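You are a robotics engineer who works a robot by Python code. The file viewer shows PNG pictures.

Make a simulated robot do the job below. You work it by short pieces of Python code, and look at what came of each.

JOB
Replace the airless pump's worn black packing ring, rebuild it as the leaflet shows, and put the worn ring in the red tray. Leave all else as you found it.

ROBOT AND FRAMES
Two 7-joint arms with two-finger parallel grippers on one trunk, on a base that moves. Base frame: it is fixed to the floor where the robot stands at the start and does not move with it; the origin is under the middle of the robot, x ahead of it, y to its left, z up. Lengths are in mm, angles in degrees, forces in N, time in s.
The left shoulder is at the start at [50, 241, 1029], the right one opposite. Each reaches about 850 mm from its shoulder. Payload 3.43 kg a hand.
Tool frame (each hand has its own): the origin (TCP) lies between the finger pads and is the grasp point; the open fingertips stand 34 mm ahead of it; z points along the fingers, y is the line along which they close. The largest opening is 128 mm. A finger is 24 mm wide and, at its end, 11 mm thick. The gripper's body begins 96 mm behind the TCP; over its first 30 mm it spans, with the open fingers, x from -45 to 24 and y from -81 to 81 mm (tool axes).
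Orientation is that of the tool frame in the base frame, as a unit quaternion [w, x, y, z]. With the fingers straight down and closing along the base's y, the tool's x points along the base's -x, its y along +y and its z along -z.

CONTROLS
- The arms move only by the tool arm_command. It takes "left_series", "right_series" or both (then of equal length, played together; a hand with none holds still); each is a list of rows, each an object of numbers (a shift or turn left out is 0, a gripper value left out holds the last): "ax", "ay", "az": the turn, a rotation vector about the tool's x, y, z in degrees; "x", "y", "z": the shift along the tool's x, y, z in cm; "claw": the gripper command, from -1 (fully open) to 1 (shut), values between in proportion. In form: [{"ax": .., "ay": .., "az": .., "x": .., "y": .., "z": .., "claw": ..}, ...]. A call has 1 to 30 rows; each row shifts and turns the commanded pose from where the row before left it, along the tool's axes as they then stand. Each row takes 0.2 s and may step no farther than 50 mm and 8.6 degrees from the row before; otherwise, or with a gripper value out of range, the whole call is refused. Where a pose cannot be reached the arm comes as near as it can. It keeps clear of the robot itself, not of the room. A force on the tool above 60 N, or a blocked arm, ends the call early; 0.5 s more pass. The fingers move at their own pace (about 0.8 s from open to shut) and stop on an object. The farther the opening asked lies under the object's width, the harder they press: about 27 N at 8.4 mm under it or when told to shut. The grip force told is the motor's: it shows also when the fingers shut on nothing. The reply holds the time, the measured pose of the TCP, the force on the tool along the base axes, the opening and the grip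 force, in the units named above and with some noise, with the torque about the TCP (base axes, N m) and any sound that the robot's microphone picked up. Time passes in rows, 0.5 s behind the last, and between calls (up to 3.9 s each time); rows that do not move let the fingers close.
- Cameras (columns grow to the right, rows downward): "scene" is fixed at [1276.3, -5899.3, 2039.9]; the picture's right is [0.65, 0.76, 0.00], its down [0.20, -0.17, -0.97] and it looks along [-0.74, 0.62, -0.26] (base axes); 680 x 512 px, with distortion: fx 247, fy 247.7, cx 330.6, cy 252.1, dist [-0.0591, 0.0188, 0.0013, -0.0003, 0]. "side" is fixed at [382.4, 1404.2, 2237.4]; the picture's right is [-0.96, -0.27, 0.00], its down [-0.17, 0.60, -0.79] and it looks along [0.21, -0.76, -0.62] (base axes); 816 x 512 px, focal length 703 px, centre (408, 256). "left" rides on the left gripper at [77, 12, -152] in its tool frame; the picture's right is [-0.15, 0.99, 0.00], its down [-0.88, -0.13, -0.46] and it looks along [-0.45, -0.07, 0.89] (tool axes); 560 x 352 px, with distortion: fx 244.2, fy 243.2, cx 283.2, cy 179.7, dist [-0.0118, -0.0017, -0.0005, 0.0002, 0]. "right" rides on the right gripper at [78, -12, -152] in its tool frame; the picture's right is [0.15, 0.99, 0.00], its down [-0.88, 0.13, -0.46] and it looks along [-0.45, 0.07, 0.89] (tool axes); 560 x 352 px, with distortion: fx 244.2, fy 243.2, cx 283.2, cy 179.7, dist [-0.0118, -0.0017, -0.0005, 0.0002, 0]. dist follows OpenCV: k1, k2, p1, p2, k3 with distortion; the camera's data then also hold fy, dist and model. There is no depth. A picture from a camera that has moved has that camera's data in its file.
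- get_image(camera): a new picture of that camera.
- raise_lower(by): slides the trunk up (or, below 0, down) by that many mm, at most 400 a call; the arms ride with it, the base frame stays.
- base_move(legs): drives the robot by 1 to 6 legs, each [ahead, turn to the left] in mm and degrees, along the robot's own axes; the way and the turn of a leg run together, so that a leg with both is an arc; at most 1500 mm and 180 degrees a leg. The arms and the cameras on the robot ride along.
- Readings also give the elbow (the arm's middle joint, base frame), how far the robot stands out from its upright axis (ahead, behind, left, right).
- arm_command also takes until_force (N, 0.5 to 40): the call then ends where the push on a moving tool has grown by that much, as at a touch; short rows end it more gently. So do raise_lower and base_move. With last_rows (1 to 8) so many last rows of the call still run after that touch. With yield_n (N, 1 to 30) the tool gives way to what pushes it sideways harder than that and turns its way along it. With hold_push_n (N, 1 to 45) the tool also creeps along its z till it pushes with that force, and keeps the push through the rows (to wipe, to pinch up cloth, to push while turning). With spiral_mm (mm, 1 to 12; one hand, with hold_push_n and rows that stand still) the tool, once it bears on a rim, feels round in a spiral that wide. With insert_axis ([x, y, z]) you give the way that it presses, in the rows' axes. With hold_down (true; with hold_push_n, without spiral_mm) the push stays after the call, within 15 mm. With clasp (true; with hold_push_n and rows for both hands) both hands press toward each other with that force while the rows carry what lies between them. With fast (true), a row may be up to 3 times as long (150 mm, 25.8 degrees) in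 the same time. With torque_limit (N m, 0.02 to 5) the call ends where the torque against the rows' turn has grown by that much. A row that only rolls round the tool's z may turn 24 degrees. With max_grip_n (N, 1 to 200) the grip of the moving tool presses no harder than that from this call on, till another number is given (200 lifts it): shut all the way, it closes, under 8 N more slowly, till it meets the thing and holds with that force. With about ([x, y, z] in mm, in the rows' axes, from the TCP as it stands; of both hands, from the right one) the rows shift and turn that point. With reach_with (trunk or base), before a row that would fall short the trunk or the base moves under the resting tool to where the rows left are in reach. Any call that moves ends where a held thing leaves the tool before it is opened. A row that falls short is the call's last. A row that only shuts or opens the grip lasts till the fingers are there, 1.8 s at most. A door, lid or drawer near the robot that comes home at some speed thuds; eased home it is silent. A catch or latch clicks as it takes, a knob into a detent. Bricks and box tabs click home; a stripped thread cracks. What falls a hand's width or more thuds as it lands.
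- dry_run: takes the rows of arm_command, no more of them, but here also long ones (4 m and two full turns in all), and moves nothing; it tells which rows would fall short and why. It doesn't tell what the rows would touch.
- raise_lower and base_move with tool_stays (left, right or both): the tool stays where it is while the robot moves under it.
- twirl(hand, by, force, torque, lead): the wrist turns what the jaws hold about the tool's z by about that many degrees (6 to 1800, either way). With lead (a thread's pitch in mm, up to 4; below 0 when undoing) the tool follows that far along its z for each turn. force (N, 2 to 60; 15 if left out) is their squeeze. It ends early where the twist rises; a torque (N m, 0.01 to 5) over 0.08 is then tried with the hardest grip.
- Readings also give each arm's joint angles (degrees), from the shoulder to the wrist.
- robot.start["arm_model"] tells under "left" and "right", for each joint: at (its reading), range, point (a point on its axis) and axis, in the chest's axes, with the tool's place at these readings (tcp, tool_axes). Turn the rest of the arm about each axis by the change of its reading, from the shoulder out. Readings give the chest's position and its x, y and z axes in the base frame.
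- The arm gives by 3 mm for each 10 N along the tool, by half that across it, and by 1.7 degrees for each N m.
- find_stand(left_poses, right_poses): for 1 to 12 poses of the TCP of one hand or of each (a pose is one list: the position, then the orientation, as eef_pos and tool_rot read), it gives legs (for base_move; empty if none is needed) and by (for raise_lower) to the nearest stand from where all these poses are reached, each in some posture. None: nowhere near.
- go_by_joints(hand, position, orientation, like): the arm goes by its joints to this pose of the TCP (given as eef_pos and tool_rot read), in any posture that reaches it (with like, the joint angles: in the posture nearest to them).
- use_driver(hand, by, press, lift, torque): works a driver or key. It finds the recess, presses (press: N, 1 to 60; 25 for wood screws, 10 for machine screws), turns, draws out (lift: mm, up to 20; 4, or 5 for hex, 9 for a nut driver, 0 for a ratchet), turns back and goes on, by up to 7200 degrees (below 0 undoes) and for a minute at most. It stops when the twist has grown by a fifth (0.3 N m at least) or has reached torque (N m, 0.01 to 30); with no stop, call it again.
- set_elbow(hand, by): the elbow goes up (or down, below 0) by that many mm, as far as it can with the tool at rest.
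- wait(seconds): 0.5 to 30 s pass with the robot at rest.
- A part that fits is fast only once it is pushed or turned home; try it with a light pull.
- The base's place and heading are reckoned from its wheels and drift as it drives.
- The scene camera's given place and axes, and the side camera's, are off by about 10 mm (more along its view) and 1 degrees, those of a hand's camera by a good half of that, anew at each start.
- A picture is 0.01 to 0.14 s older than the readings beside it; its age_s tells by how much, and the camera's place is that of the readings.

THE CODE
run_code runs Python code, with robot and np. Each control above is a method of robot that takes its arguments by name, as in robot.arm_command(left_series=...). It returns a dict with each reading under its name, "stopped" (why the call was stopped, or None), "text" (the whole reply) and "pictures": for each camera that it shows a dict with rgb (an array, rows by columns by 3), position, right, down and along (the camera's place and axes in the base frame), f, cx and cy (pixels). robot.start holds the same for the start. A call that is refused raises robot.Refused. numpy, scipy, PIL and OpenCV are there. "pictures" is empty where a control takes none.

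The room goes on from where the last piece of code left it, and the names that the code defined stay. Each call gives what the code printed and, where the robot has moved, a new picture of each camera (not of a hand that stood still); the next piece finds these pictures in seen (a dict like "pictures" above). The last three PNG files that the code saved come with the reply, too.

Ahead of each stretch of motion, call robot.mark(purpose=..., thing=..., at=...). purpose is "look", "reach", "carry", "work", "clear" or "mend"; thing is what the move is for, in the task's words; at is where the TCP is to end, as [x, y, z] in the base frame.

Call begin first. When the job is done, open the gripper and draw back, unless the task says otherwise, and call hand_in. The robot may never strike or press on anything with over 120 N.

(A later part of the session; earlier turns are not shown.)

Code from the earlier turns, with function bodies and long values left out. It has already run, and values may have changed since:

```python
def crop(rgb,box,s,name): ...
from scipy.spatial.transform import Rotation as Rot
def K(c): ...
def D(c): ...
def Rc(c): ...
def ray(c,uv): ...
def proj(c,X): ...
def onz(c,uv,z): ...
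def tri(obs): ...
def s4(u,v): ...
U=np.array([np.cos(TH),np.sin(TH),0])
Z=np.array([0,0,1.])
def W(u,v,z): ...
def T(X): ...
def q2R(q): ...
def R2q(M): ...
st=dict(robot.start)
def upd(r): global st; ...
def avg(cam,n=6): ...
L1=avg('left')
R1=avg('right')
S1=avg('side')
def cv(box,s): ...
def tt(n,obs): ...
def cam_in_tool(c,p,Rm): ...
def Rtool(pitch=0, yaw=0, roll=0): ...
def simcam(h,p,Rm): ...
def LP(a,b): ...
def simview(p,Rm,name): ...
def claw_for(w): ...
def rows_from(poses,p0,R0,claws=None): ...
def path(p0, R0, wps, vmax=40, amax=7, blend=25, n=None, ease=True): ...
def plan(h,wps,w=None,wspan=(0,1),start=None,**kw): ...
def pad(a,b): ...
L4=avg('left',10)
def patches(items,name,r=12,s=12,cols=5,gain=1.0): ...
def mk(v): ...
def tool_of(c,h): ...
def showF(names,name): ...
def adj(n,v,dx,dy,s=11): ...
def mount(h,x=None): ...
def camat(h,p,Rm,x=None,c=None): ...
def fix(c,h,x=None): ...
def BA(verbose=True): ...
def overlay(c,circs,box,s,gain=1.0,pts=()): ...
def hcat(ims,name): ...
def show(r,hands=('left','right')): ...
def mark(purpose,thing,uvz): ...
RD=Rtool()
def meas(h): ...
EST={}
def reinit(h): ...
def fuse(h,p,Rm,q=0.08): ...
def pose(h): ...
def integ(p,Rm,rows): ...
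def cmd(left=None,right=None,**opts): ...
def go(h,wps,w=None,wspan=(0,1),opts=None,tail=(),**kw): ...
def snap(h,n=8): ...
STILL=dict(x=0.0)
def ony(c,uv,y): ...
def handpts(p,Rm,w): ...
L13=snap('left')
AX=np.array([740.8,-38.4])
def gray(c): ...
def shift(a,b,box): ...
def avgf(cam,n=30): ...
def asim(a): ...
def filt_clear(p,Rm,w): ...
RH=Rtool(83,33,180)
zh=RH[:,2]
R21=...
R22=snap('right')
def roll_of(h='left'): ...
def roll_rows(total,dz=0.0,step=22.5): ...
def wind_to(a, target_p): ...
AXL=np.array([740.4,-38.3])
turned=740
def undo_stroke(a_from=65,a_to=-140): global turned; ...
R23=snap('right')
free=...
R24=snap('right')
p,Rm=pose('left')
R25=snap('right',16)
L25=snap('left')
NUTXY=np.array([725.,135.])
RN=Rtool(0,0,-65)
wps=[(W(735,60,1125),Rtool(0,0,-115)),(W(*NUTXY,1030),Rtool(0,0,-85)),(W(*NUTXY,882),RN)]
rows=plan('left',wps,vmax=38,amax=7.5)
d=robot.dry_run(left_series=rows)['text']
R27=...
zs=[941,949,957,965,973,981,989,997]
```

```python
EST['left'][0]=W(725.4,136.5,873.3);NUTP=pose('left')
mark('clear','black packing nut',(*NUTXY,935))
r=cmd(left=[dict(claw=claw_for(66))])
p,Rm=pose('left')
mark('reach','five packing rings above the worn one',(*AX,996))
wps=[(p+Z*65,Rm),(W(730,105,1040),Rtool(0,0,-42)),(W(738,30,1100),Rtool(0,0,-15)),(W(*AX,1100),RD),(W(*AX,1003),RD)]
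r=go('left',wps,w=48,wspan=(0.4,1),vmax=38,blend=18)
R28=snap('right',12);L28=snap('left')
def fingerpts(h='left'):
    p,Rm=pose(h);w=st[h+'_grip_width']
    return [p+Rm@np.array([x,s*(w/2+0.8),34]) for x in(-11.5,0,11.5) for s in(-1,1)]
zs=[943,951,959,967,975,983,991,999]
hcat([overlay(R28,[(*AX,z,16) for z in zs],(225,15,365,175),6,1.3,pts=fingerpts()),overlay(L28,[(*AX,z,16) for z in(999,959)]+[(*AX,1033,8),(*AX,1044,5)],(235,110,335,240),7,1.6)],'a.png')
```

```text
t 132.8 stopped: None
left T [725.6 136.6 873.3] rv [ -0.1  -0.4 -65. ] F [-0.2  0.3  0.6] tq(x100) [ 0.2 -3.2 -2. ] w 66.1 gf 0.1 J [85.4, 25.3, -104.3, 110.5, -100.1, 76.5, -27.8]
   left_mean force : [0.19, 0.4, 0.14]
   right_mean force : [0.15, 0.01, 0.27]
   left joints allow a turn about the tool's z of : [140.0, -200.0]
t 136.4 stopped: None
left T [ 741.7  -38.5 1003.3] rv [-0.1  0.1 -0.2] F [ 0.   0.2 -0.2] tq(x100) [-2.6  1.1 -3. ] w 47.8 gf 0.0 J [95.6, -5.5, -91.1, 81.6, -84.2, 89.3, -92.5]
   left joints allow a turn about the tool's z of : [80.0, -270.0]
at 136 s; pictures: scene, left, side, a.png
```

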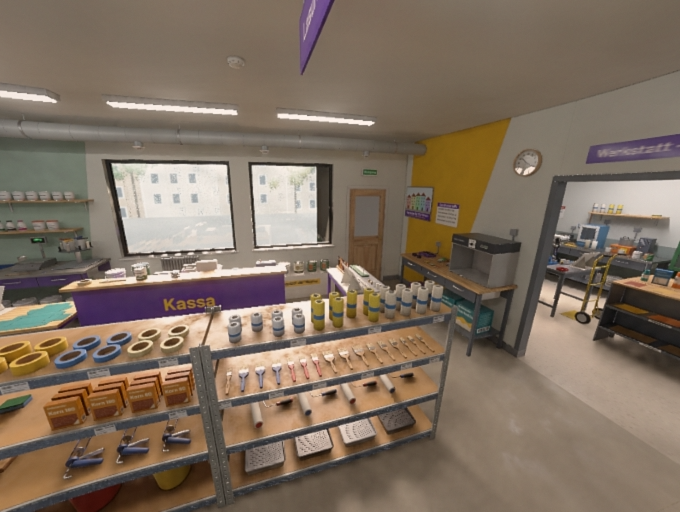

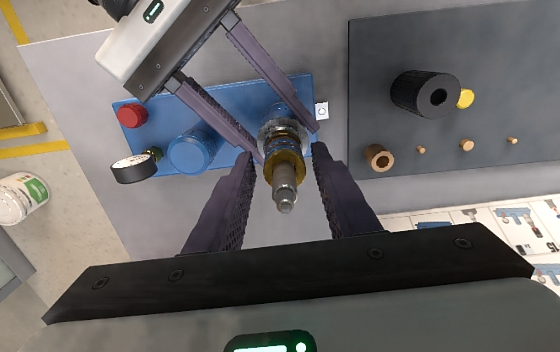

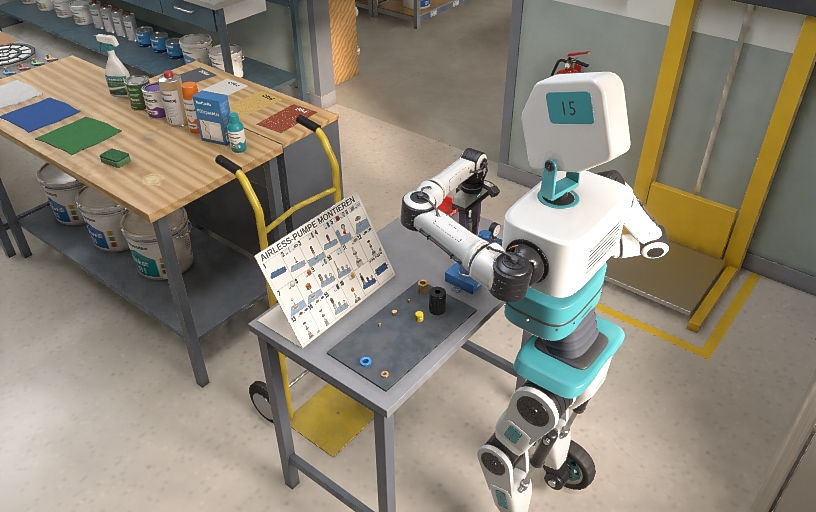

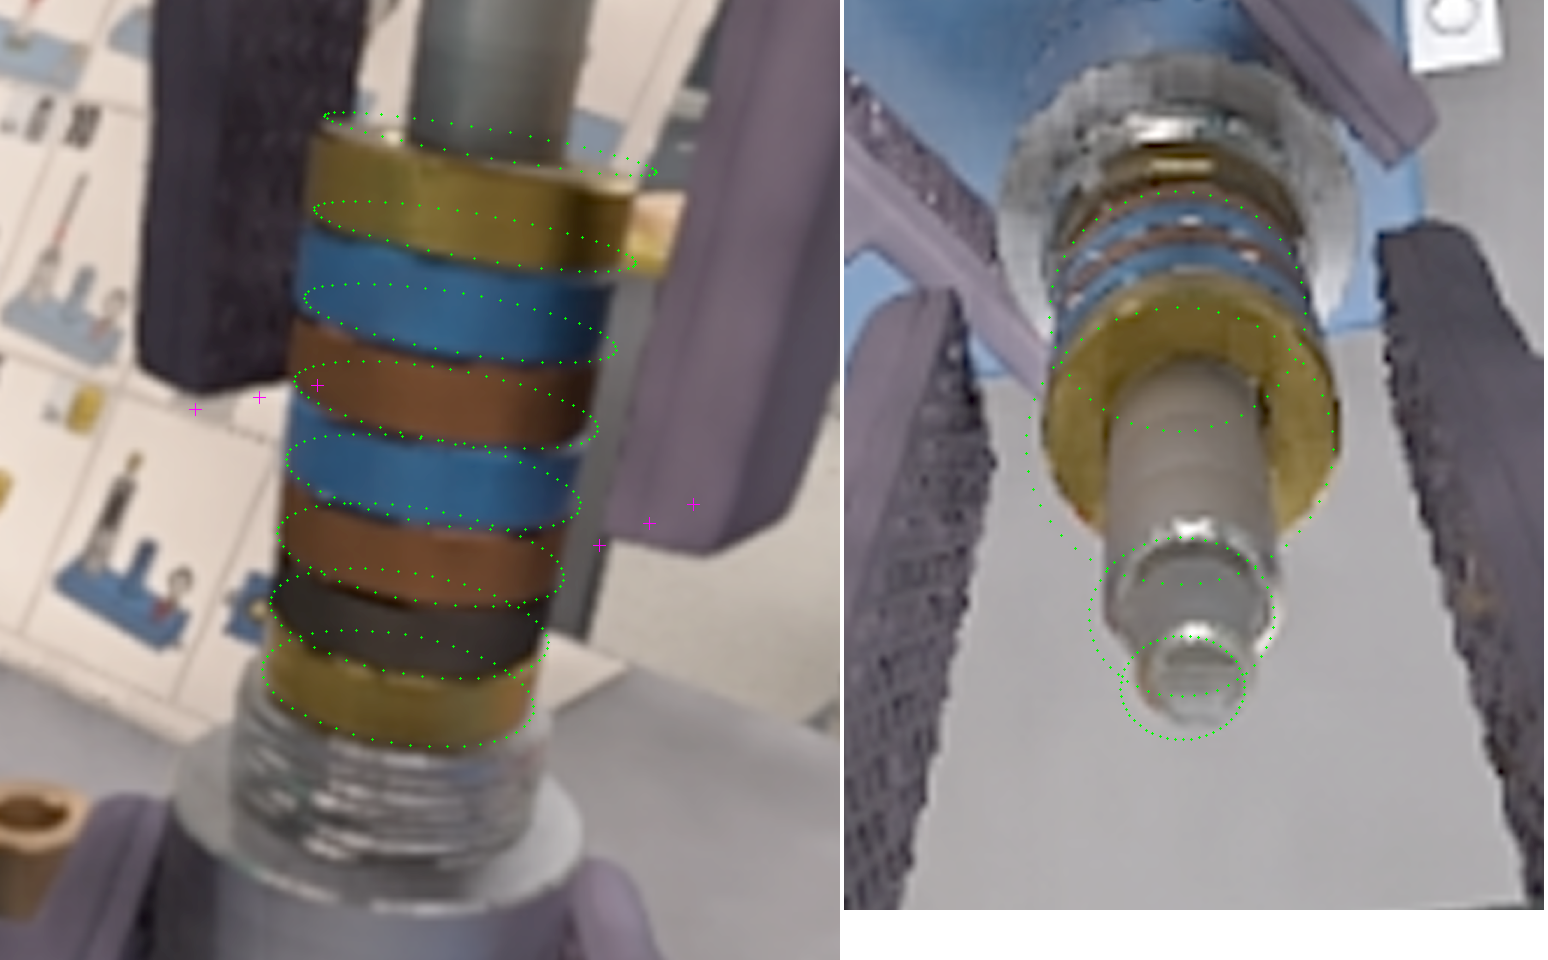

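```python
r=go('left',[(W(740.5,-38.0,994.2),RD)],n=2,tail=[dict(claw=1.0),STILL,STILL,STILL],opts=dict(max_grip_n=20))
R29=snap('right',12);L29=snap('left');STACKP=pose('left')
mark('carry','five packing rings off the rod',(*AX,1010))
r=cmd(left=[dict(z=-0.2),dict(z=-0.4),dict(z=-0.5),dict(z=-0.4)],until_force=10)
R30=snap('right',12);L30=snap('left')
hcat([overlay(c,[],(235,0,345,170),5,1.3) for c in (R29,R30)]+[overlay(L30,[],(245,120,325,230),6,1.6)],'a.png')
```

```text
t 139.3 stopped: None
left T [740.2 -38.3 994.9] rv [0.2 0.1 0.1] F [ 0.6 -0.2  0.3] tq(x100) [-0.5 -1.3  2. ] w 31.8 gf 16.8 J [94.6, -5.0, -91.7, 82.5, -85.0, 88.1, -92.6]
   left_mean force : [0.01, 0.14, -0.19]
   right_mean force : [0.19, 0.04, 0.1]
   left joints allow a turn about the tool's z of : [80.0, -270.0]
t 140.5 stopped: None
left T [ 740.6  -38.2 1009.8] rv [0.3 0.2 0.2] F [-0.4 -0.9  0.1] tq(x100) [-0.2  3.2  0. ] w 31.8 gf 15.9 J [95.9, -5.0, -90.4, 82.3, -83.8, 89.4, -92.7]
   left joints allow a turn about the tool's z of : [80.0, -270.0]
at 141 s; pictures: scene, left, side, a.png
```

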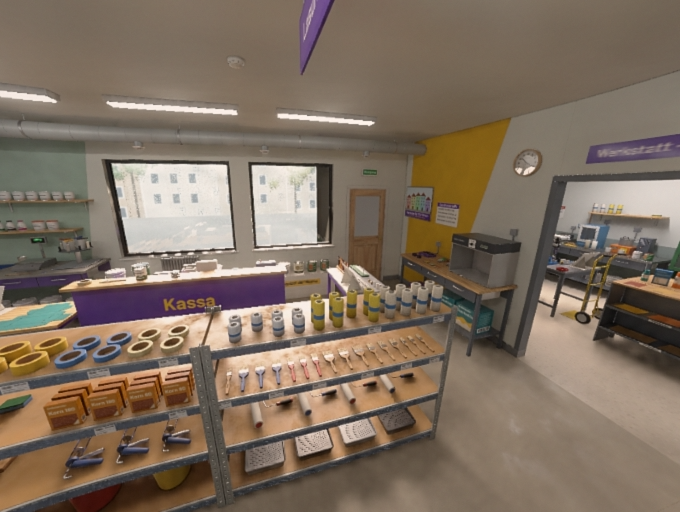

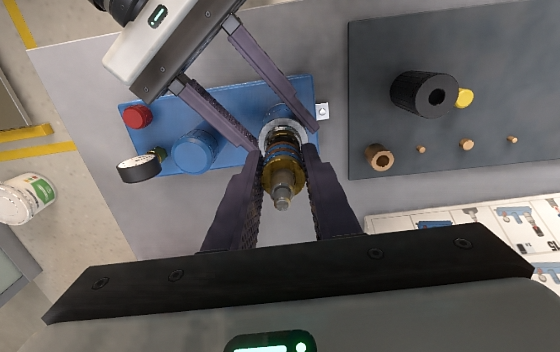

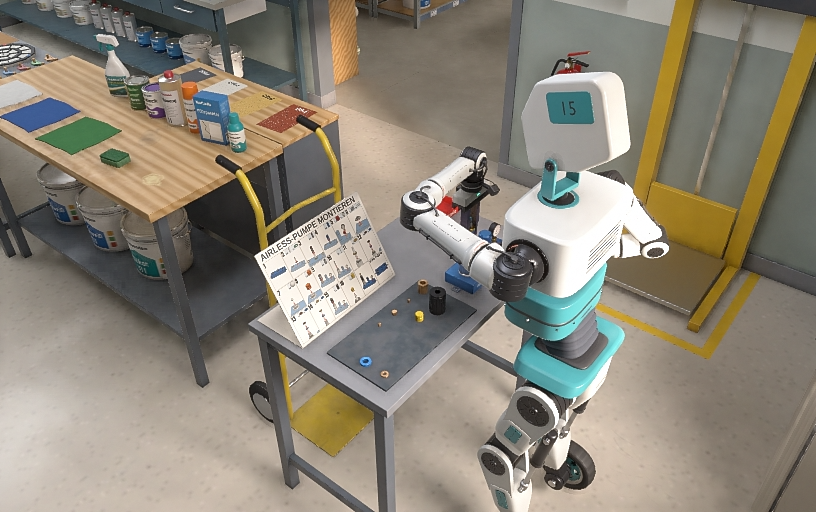

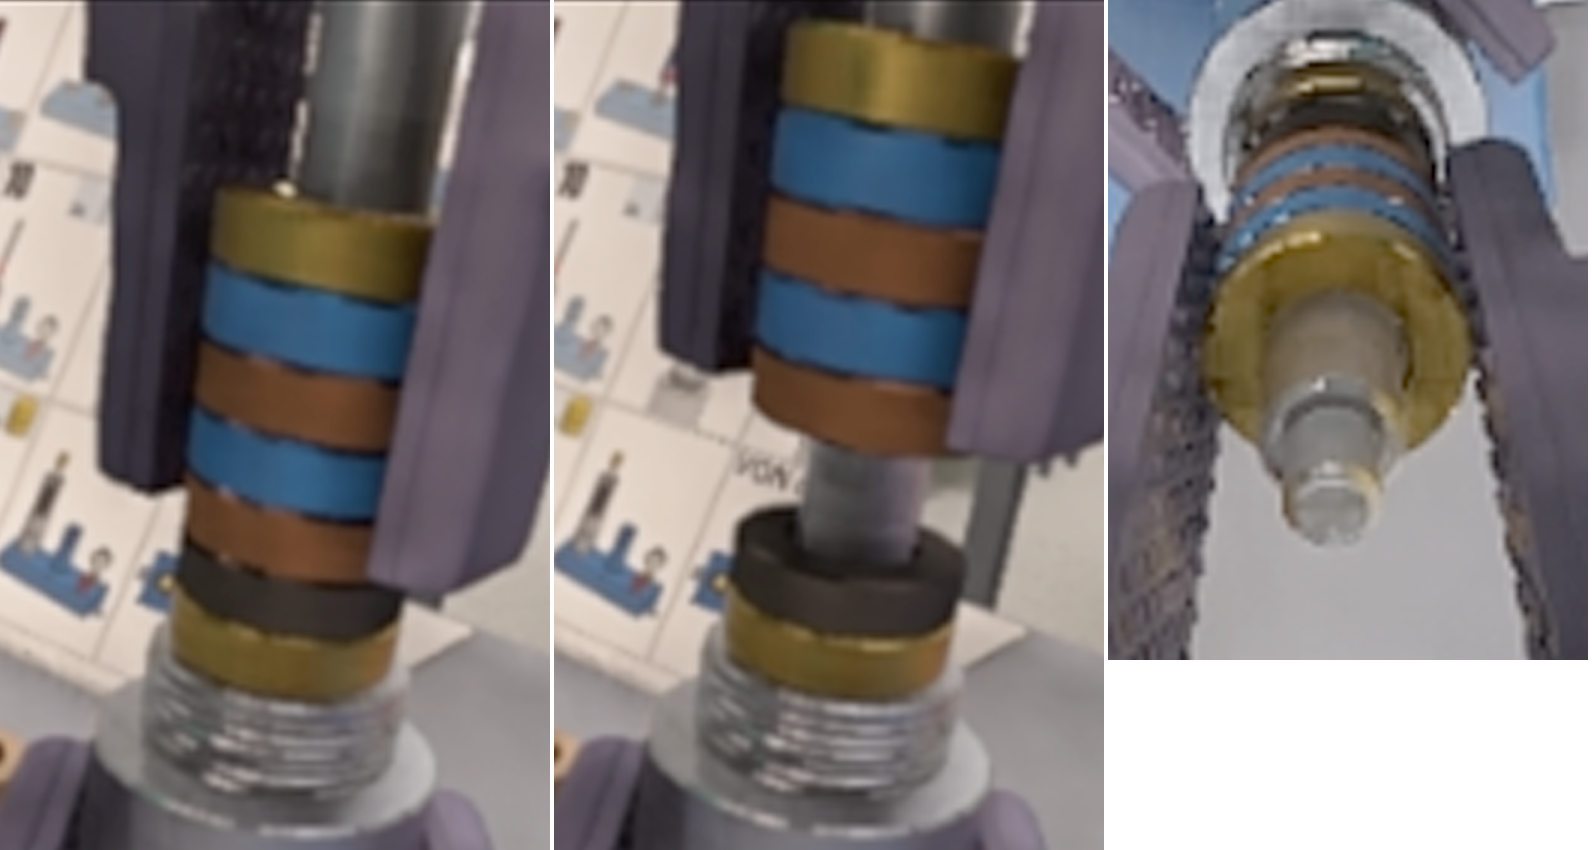

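```python
obs_=[(fix(L1,'left'),(467.4,52.8)),(fix(L4,'left'),(542,75.5)),(R27,(72,105)),(R21,(90,103)),(L25,(151,245))]
X,e=tri(obs_);print(T(X),e);BL=T(onz(L13,(549,127),815));print(BL,T(onz(fix(L1,'left'),(467.4,52.8),815)))
hcat([overlay(L13,[(*T(X)[:2],815,16),(*T(X)[:2],807,16)],(510,90,560,160),9,1.2),overlay(fix(L1,'left'),[(*T(X)[:2],815,16)],(445,0,500,70),9,1.2),overlay(R27,[(*T(X)[:2],815,16)],(10,85,95,130),8,1.2)],'a.png')
```

```text
[756.9 437.  812.8] [0.8 0.5 2.2 2.  1.1]
[754.3 434.2 815. ] [757.5 435.6 815. ]
at 141 s; pictures: a.png
```

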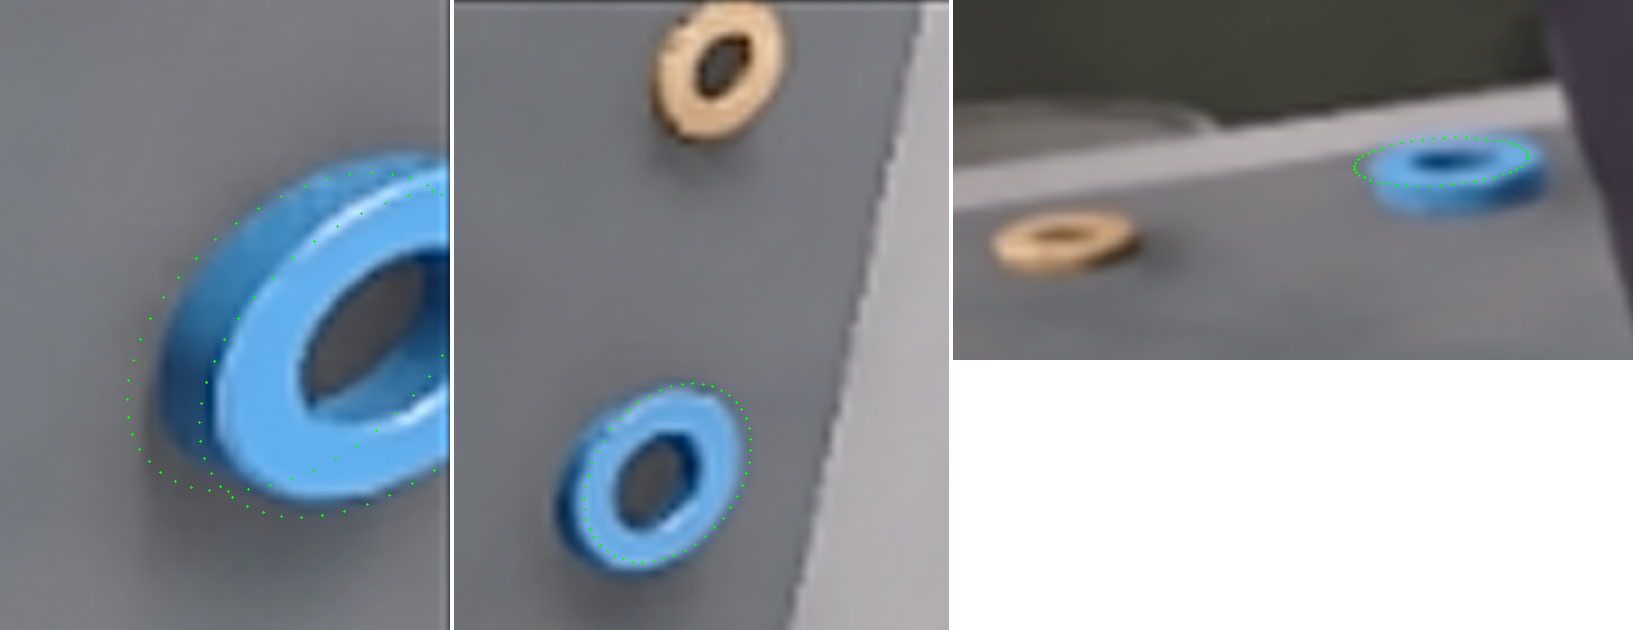

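```python
BLXY=np.array([756.,436.])
p,Rm=pose('left')
mark('carry','five packing rings off the rod',(*AX,1098))
r=go('left',[(W(740.6,-38.1,1098),Rm)],vmax=16)
mark('carry','five packing rings onto the new blue ring',(*BLXY,853))
lrows=plan('left',[(W(745,60,1098),RD),(W(765,400,960),RD),(W(770,436,898),RD)],vmax=40,blend=30)
p,Rm=pose('right');PW=W(*AX,965.3)-zh*22
rr=[dict(claw=claw_for(62)),STILL,STILL,STILL]+plan('right',[(PW,RH)],vmax=15)
rr[-4]['claw']=claw_for(46)
lrows,rr=pad(lrows,rr)
d=robot.dry_run(left_series=lrows,right_series=rr)['text'];print(len(lrows),d)
if d.startswith('every'):
    r=cmd(left=lrows,right=rr)
    L31=snap('left');R31=snap('right',12)
    p,Rm=pose('right');w=st['right_grip_width']
    pts=[p+Rm@np.array([-11.7,s*(w/2+0.8),z]) for s in(-1,1) for z in(34,22,10)]
    hcat([overlay(L31,[(*BLXY,815,16),(*BLXY,815,8.5)],(240,80,330,210),7,1.3),overlay(R31,[(*AX,z,16) for z in(943,951,959)],(230,130,340,240),8,1.5,pts=pts)],'a.png')
```

```text
t 142.5 stopped: None
left T [ 740.3  -38.3 1097.7] rv [0.1 0.1 0.2] F [ 0.1  0.7 -1. ] tq(x100) [-1.8 -0.8 -1. ] w 31.8 gf 16.2 J [104.0, -6.3, -83.4, 77.5, -77.3, 97.8, -94.5]
   left joints allow a turn about the tool's z of : [70.0, -280.0]
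15 every row is in reach
t 145.0 stopped: stopped in row 11 (right hand): the held thing left the tool; the commanded pose is now the measured one
left T [ 758.8  275.2 1011.5] rv [0.1 0.  0.2] F [-0.2  0.4 -0.8] tq(x100) [0.9 0.4 1. ] w 31.8 gf 16.2 J [93.7, 51.1, -87.3, 115.7, -85.4, 93.9, -115.1]
right T [722.7 -49.3 963.2] rv [-100.3   30.2  114.2] F [ 0.1 -0.2  0. ] tq(x100) [ 0.2 -3.2  1. ] w 45.3 gf 0.1 J [-27.0, 47.0, -23.8, 139.0, -33.5, -15.6, -121.4]
   left joints allow a turn about the tool's z of : [50.0, -290.0]
   right joints allow a turn about the tool's z of : [260.0, -90.0]
   stopped in row 11 (right hand) : the held thing left the tool; the commanded pose is now the measured one
at 145 s; pictures: scene, right, left, side, a.png
```

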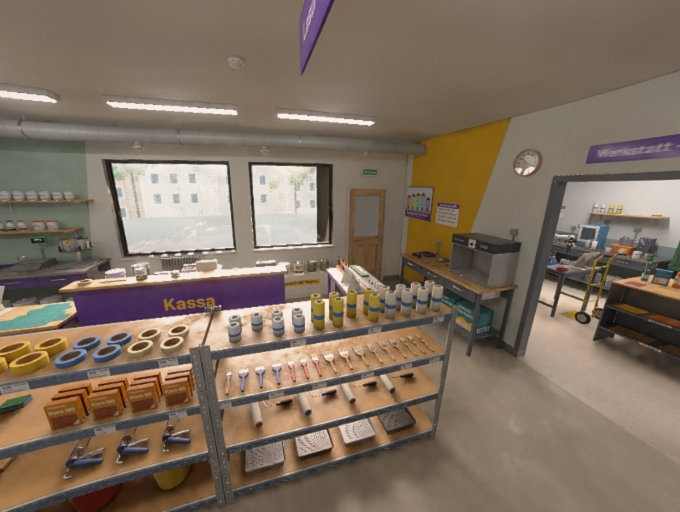

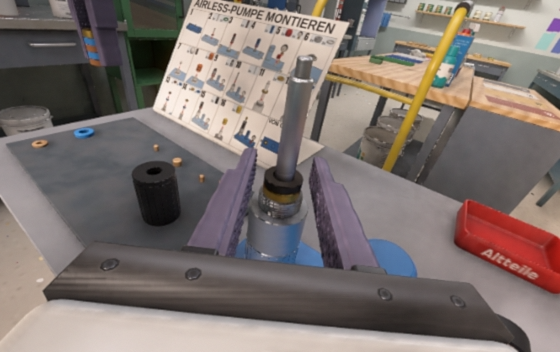

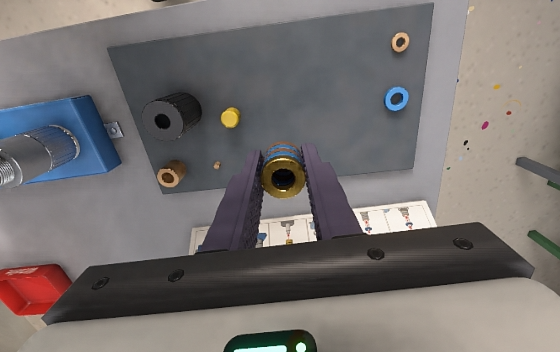

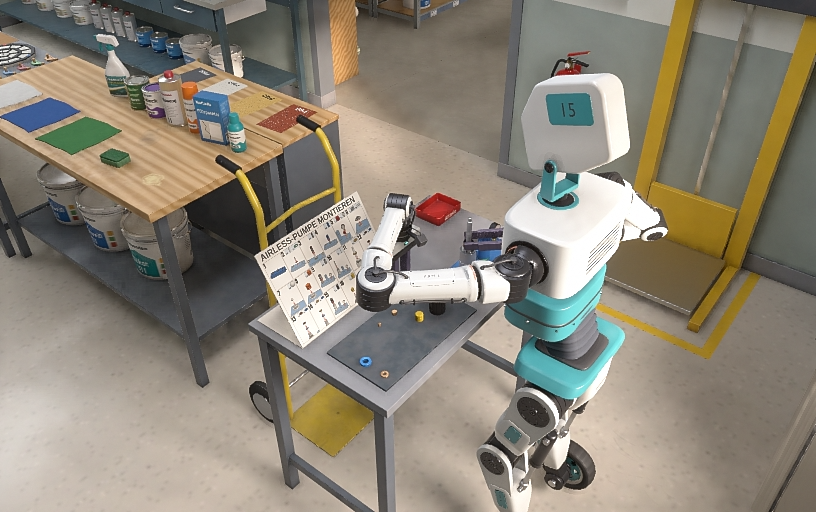

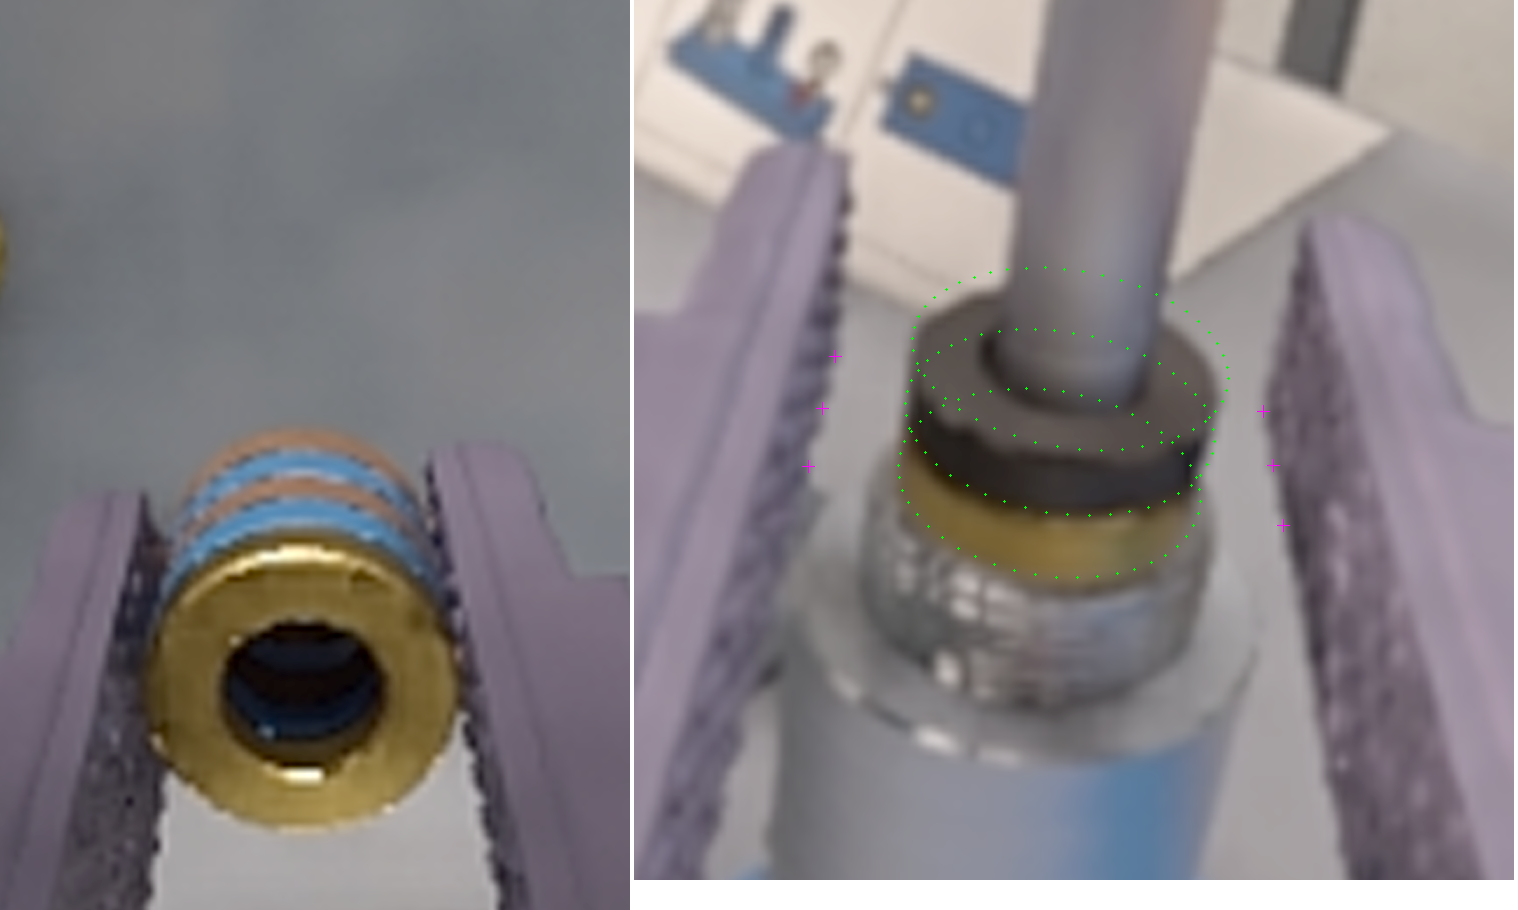

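```python
mark('reach','worn black packing ring',T(W(*AX,964.4)-zh*22))
lrows=plan('left',[(W(765,400,960),RD),(W(768,436,898),RD)],vmax=36,blend=30)
rr=plan('right',[(W(740.5,-38.2,964.4)-zh*22,RH)],n=2)+[STILL,dict(claw=1.0),STILL,STILL,STILL]
lrows,rr=pad(lrows,rr)
r=cmd(left=lrows,right=rr,max_grip_n=20)
L32=snap('left');R32=snap('right',12)
print(T(onz(L31,(397,98),815)))
hcat([overlay(L32,[(*BLXY,815,16),(*BLXY,815,8.5)],(240,80,330,210),7,1.3),overlay(R32,[],(230,130,340,240),8,1.5)],'a.png')
```

```text
t 147.8 stopped: None
left T [767.1 435.4 897.5] rv [ 0.1 -0.  -0.2] F [-0.6 -0.9 -0.3] tq(x100) [-1.7  1.5 -1. ] w 31.8 gf 15.9 J [81.2, 71.3, -93.8, 107.7, -96.4, 79.3, -142.4]
right T [722.3 -50.  966.5] rv [-101.1   29.8  114.3] F [-0.7  0.3 -0.3] tq(x100) [-2.1  2.4 -2. ] w 30.1 gf 18.5 J [-27.5, 46.4, -23.4, 139.4, -34.1, -15.8, -121.3]
   left joints allow a turn about the tool's z of : [30.0, -310.0]
   right joints allow a turn about the tool's z of : [260.0, -90.0]
[755.9 437.3 815. ]
at 148 s; pictures: scene, right, left, side, a.png
```

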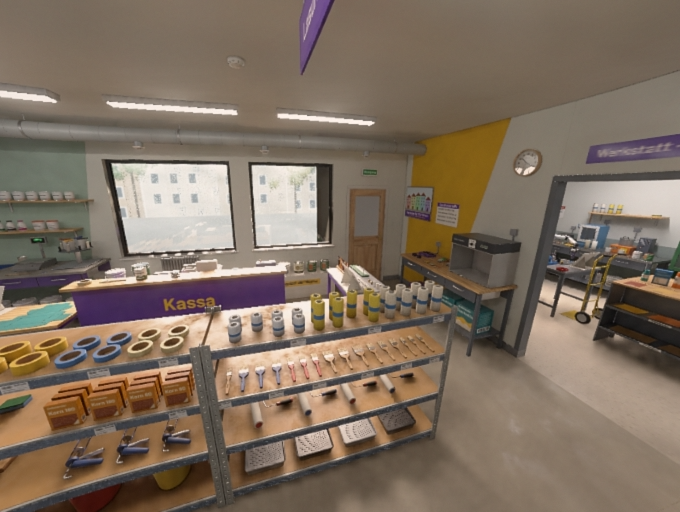

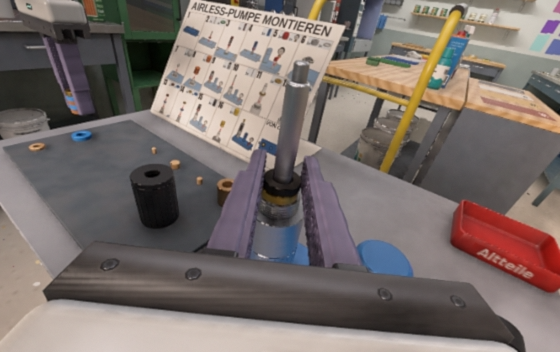

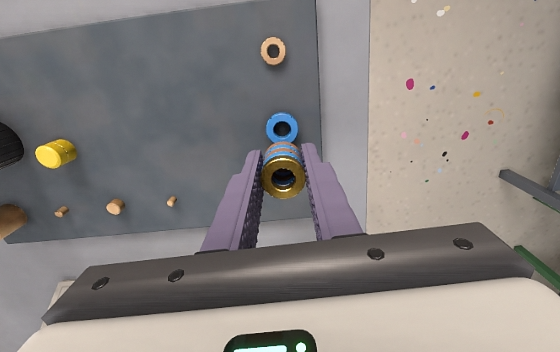

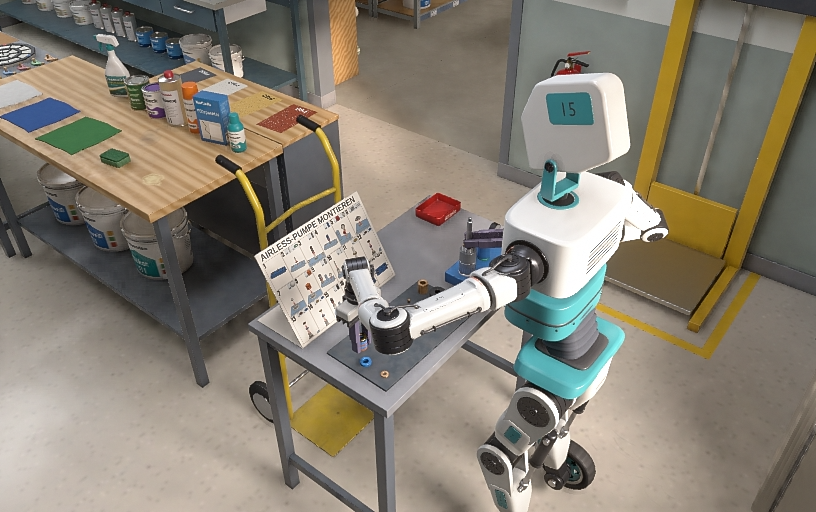

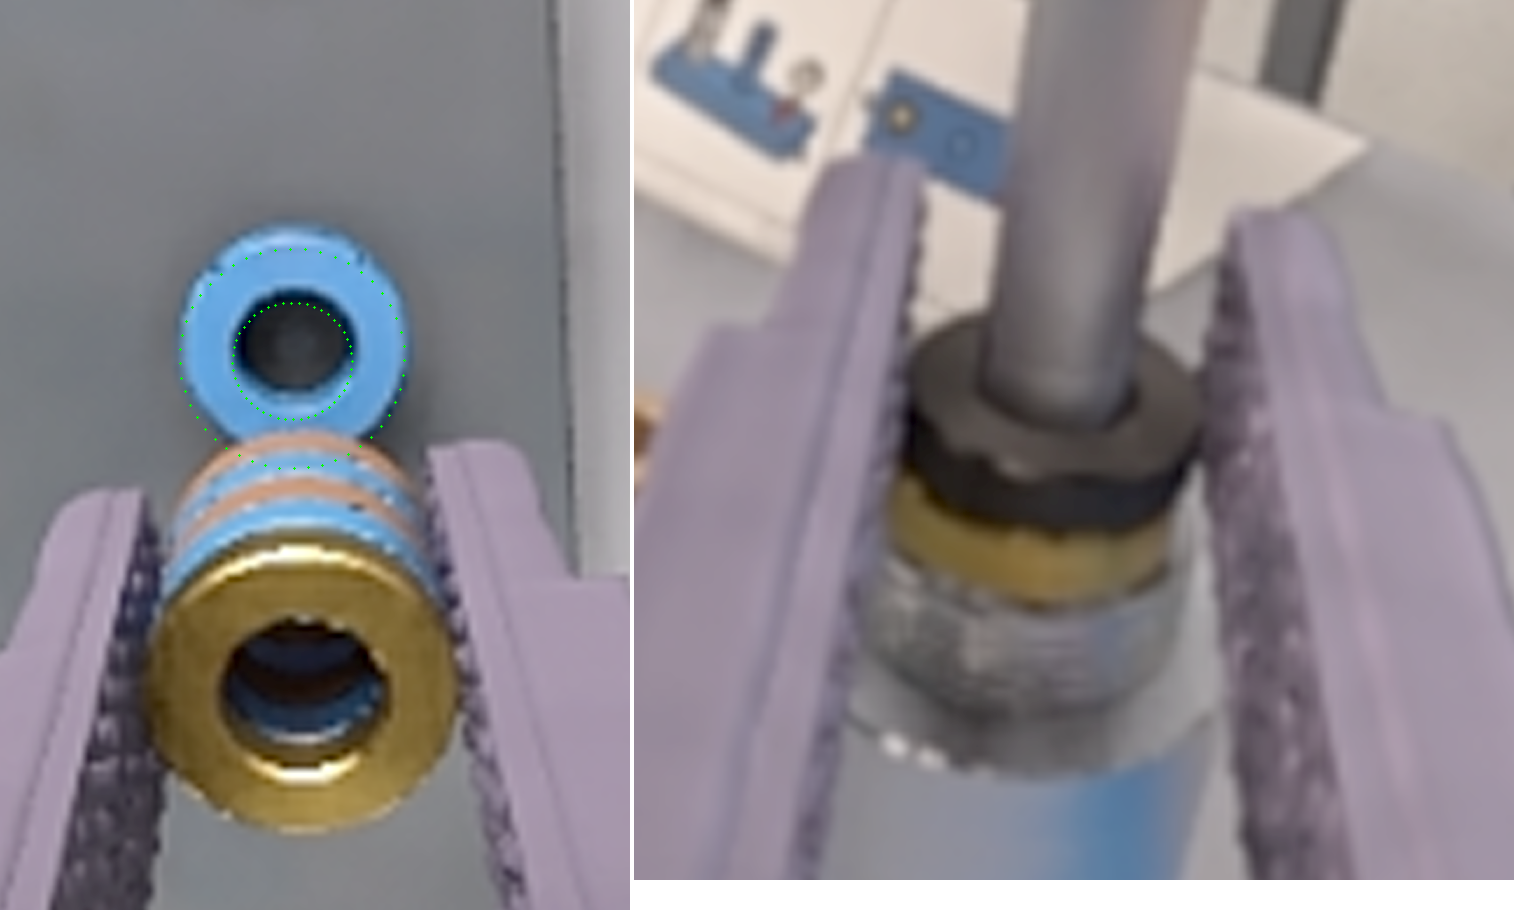

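```python
p,Rm=pose('right');C=W(740.5,-38.2,0)
def about(p,Rm,ang,dz):
    Q=Rot.from_euler('z',ang,degrees=True).as_matrix();return C+Q@(p-C)+Z*dz,Q@Rm
seq=[(0,3),(0,8),(1,14),(3.5,21),(7,29),(11,38),(15,48),(19,58),(22,68),(25,78),(27,88),(28,97),(28,103)]
poses=[about(p,Rm,*a) for a in seq];rows=rows_from(poses,p,Rm)
print(np.array([filt_clear(a,b,31) for a,b in poses]).T)
d=robot.dry_run(right_series=rows)['text'];print(d)
if d.startswith('every'):
    mark('carry','worn black packing ring off the rod',T(poses[-1][0]))
    r=cmd(right=rows[:3],until_force=8)
    R33=snap('right')
    hcat([overlay(R33,[],(230,130,340,240),8,1.5)],'a.png')
```

```text
[[ 35.  39.  43.  48.  49.  50.  55.  61.  69.  78.  87.  96. 101.]
 [ 76.  81.  85.  91.  97. 106. 116. 126. 137. 147. 157. 166. 172.]
 [ 65.  66.  65.  62.  58.  57.  60.  66.  75.  84.  94. 103. 109.]
 [ 96. 101. 107. 114. 122. 131. 141. 151. 161. 171. 181. 190. 196.]]
every row is in reach
t 148.9 stopped: None
right T [722.5 -50.4 980.5] rv [-100.4   30.7  113.6] F [ 0.3  0.5 -0.1] tq(x100) [ 1.7 -1.5  0. ] w 30.1 gf 16.4 J [-26.0, 49.9, -23.5, 141.7, -31.6, -17.6, -120.6]
   right joints allow a turn about the tool's z of : [260.0, -90.0]
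at 149 s; pictures: scene, right, side, a.png
```

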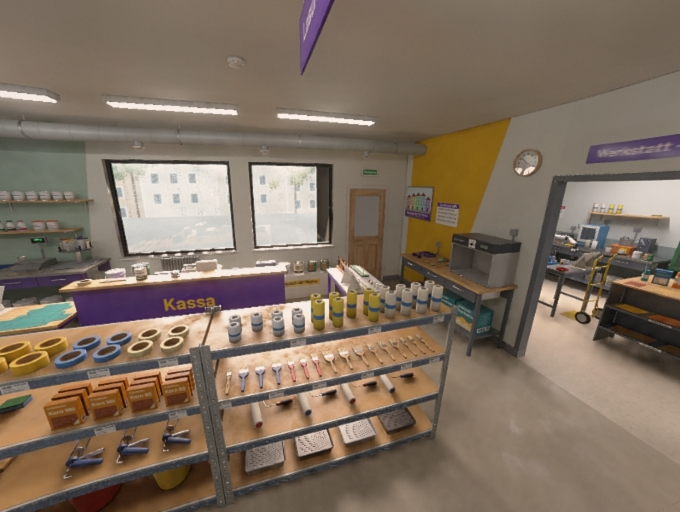

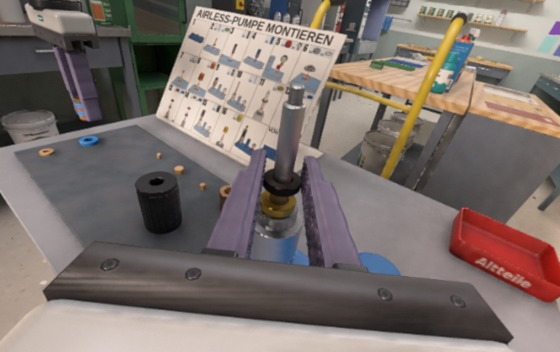

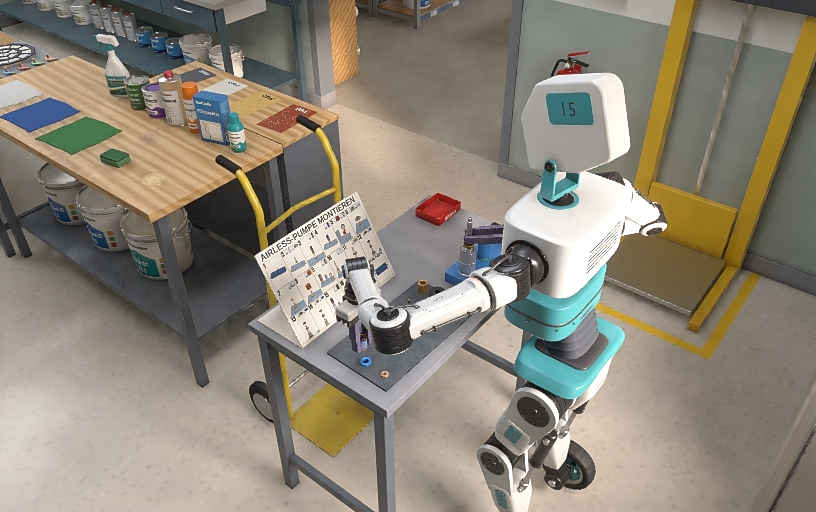

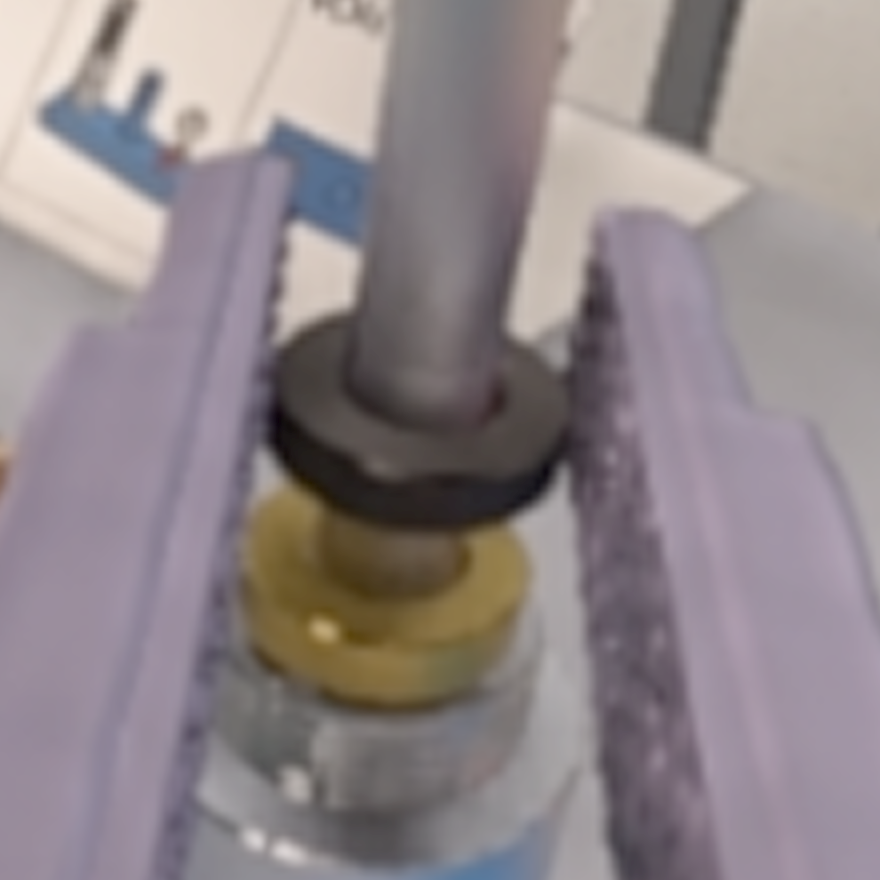

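```python
r=cmd(right=rows[3:])
R34=snap('right');
Rf=fix(R1,'right')
hcat([overlay(Rf,[],(220,195,305,260),7,1.2),overlay(R33,[],(435,195,560,310),6,1.2)],'a.png')
hcat([overlay(S1,[],(405,185,475,235),9,1.0),overlay(R34,[],(220,120,350,300),4,1.4)],'b.png')
```

```text
t 151.1 stopped: None
right T [ 730.   -57.5 1069.5] rv [-83.4  49.1  94.7] F [ 0.3 -0.2  1. ] tq(x100) [0. 0. 1.] w 30.1 gf 15.2 J [-3.9, 81.2, -20.0, 137.3, -13.4, 10.7, -101.8]
   right joints allow a turn about the tool's z of : [320.0, -120.0]
at 151 s; pictures: scene, right, side, a.png, b.png
```

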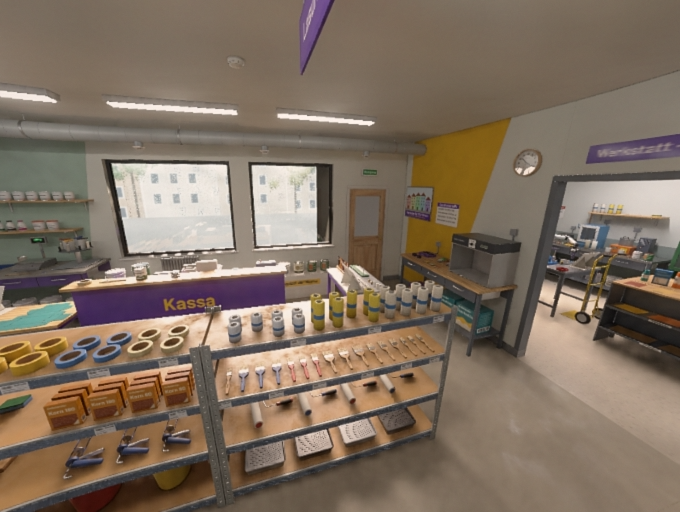

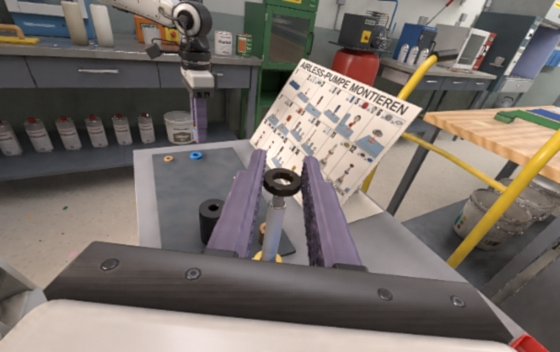

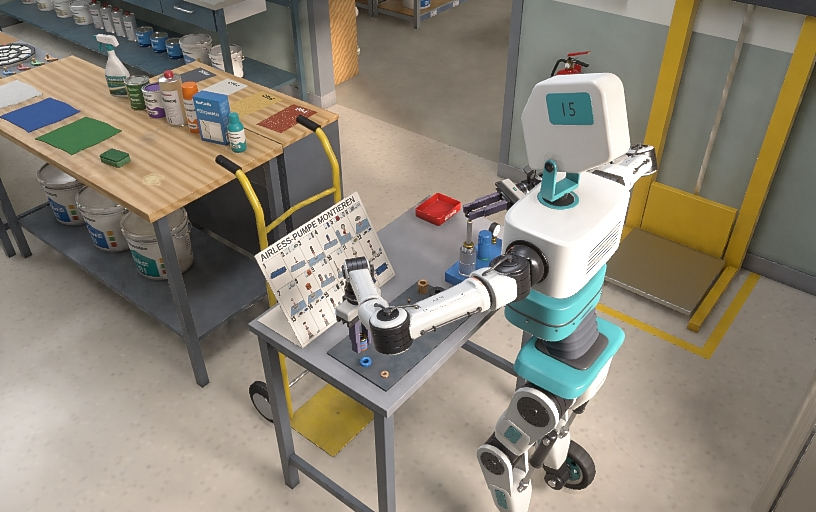

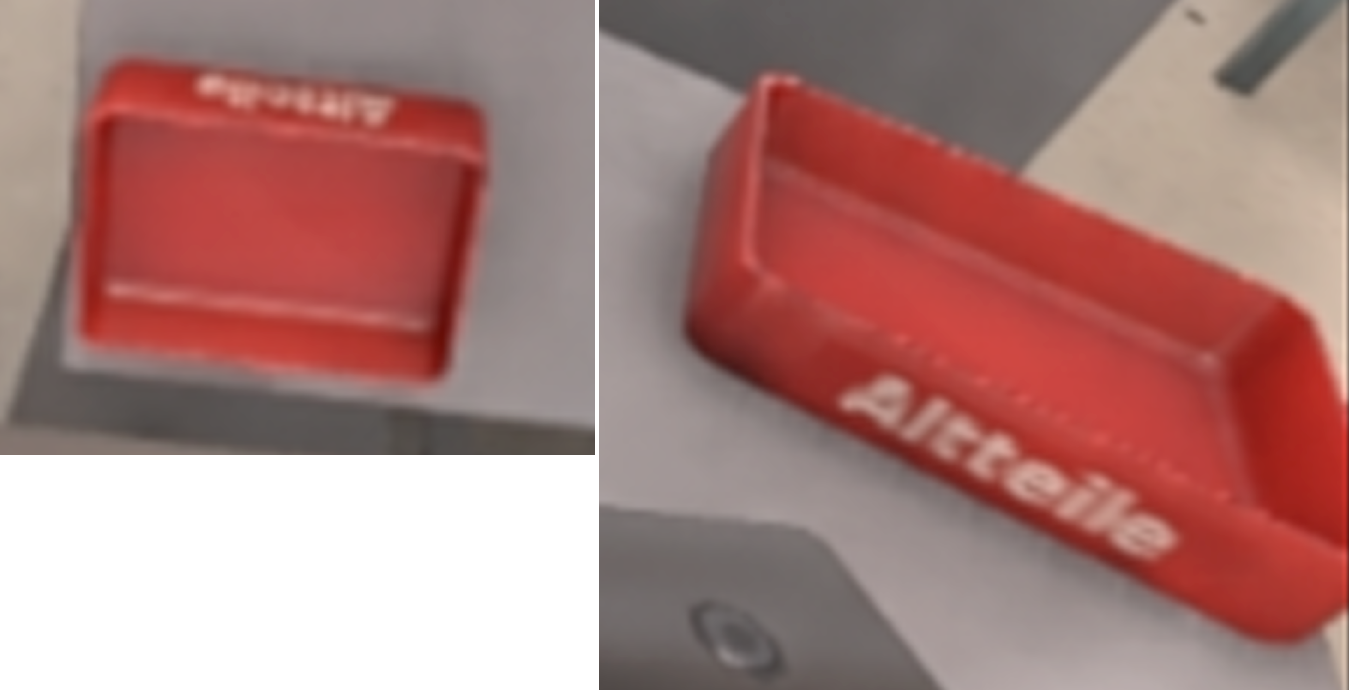

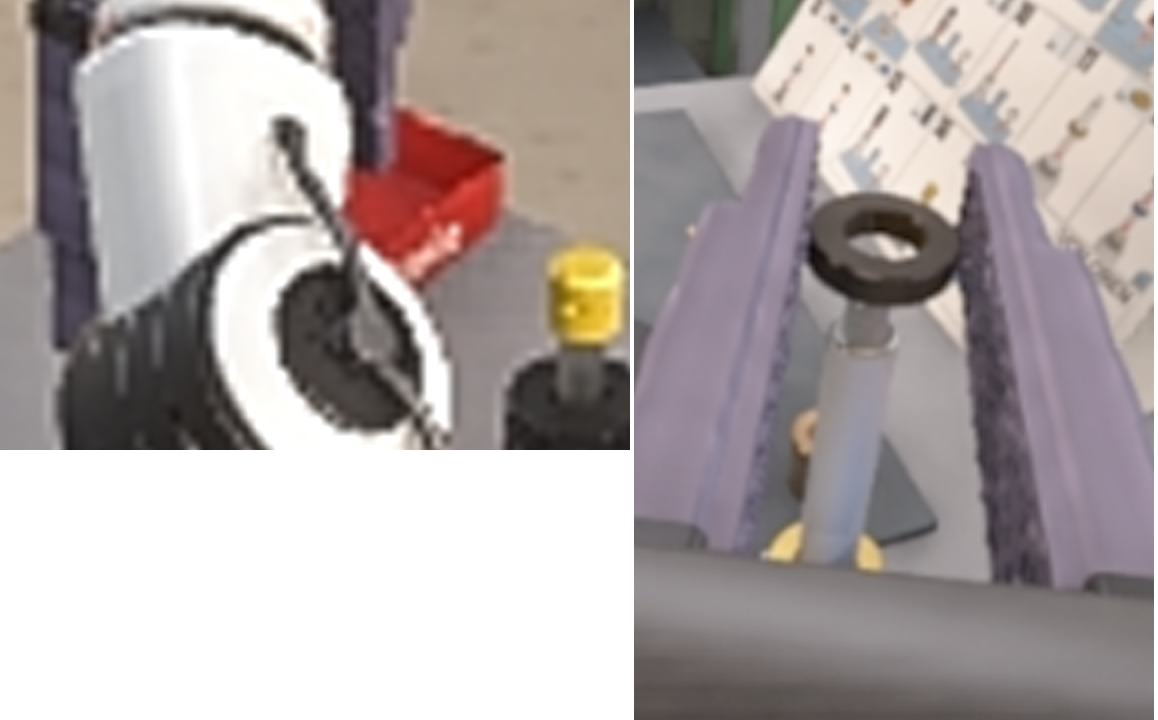

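```python
a_=cv((220,195),7);b_=cv((435,195),6)
for n,x,y in(('NL',a_(486,160),b_(146,265)),('FL',a_(447,385),b_(166,72)),('FR',a_(78,342),b_(706,305))): tt(n,[(Rf,x),(R33,y)])
print(T(onz(Rf,a_(92,106),834)))
p,Rm=pose('right');ring_t=Rm.T@(W(740.5,-38.2,954+103)-p);print('ring in tool',ring_t)
for pitch in (45,52,60):
  for yaw in (0,10):
    Rg=Rtool(pitch,yaw,180);pg=W(1000,-295,822)-Rg@ring_t
    wps=[(W(800,-130,1065),Rtool(78,42,180)),(pg+Z*90-U*25,Rg),(pg,Rg)]
    rows=plan('right',wps,vmax=40)
    print(pitch,yaw,T(pg),len(rows),np.min([filt_clear(a,b,31) for a,b in path(p,Rm,wps)],0),robot.dry_run(right_series=rows)['text'])
```

```text
NL [ 991.4 -227.1  830.1] [1.3 1.3]
FL [1096.6 -226.7  830.5] [1.8 1.8]
FR [1095.1 -365.   830.5] [1.5 1.5]
[ 986.  -362.4  834. ]
ring in tool [-9.6 -0.2 23.3]
45 0 [ 990.3 -295.2  845.3] 15 [ 76. 138.  45. -28.] every row is in reach
45 10 [ 990.5 -296.9  845.3] 14 [ 80. 130.  37. -28.] every row is in reach
52 0 [ 987.5 -295.2  844. ] 14 [ 67. 117.  27. -27.] every row is in reach
52 10 [ 987.8 -297.4  844. ] 14 [ 73. 109.  22. -27.] every row is in reach
60 0 [ 984.6 -295.2  842. ] 14 [ 58.  98.  11. -26.] every row is in reach
60 10 [ 984.9 -297.9  842. ] 14 [ 64.  90.  12. -26.] every row is in reach
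at 151 s; pictures: scene, side
```

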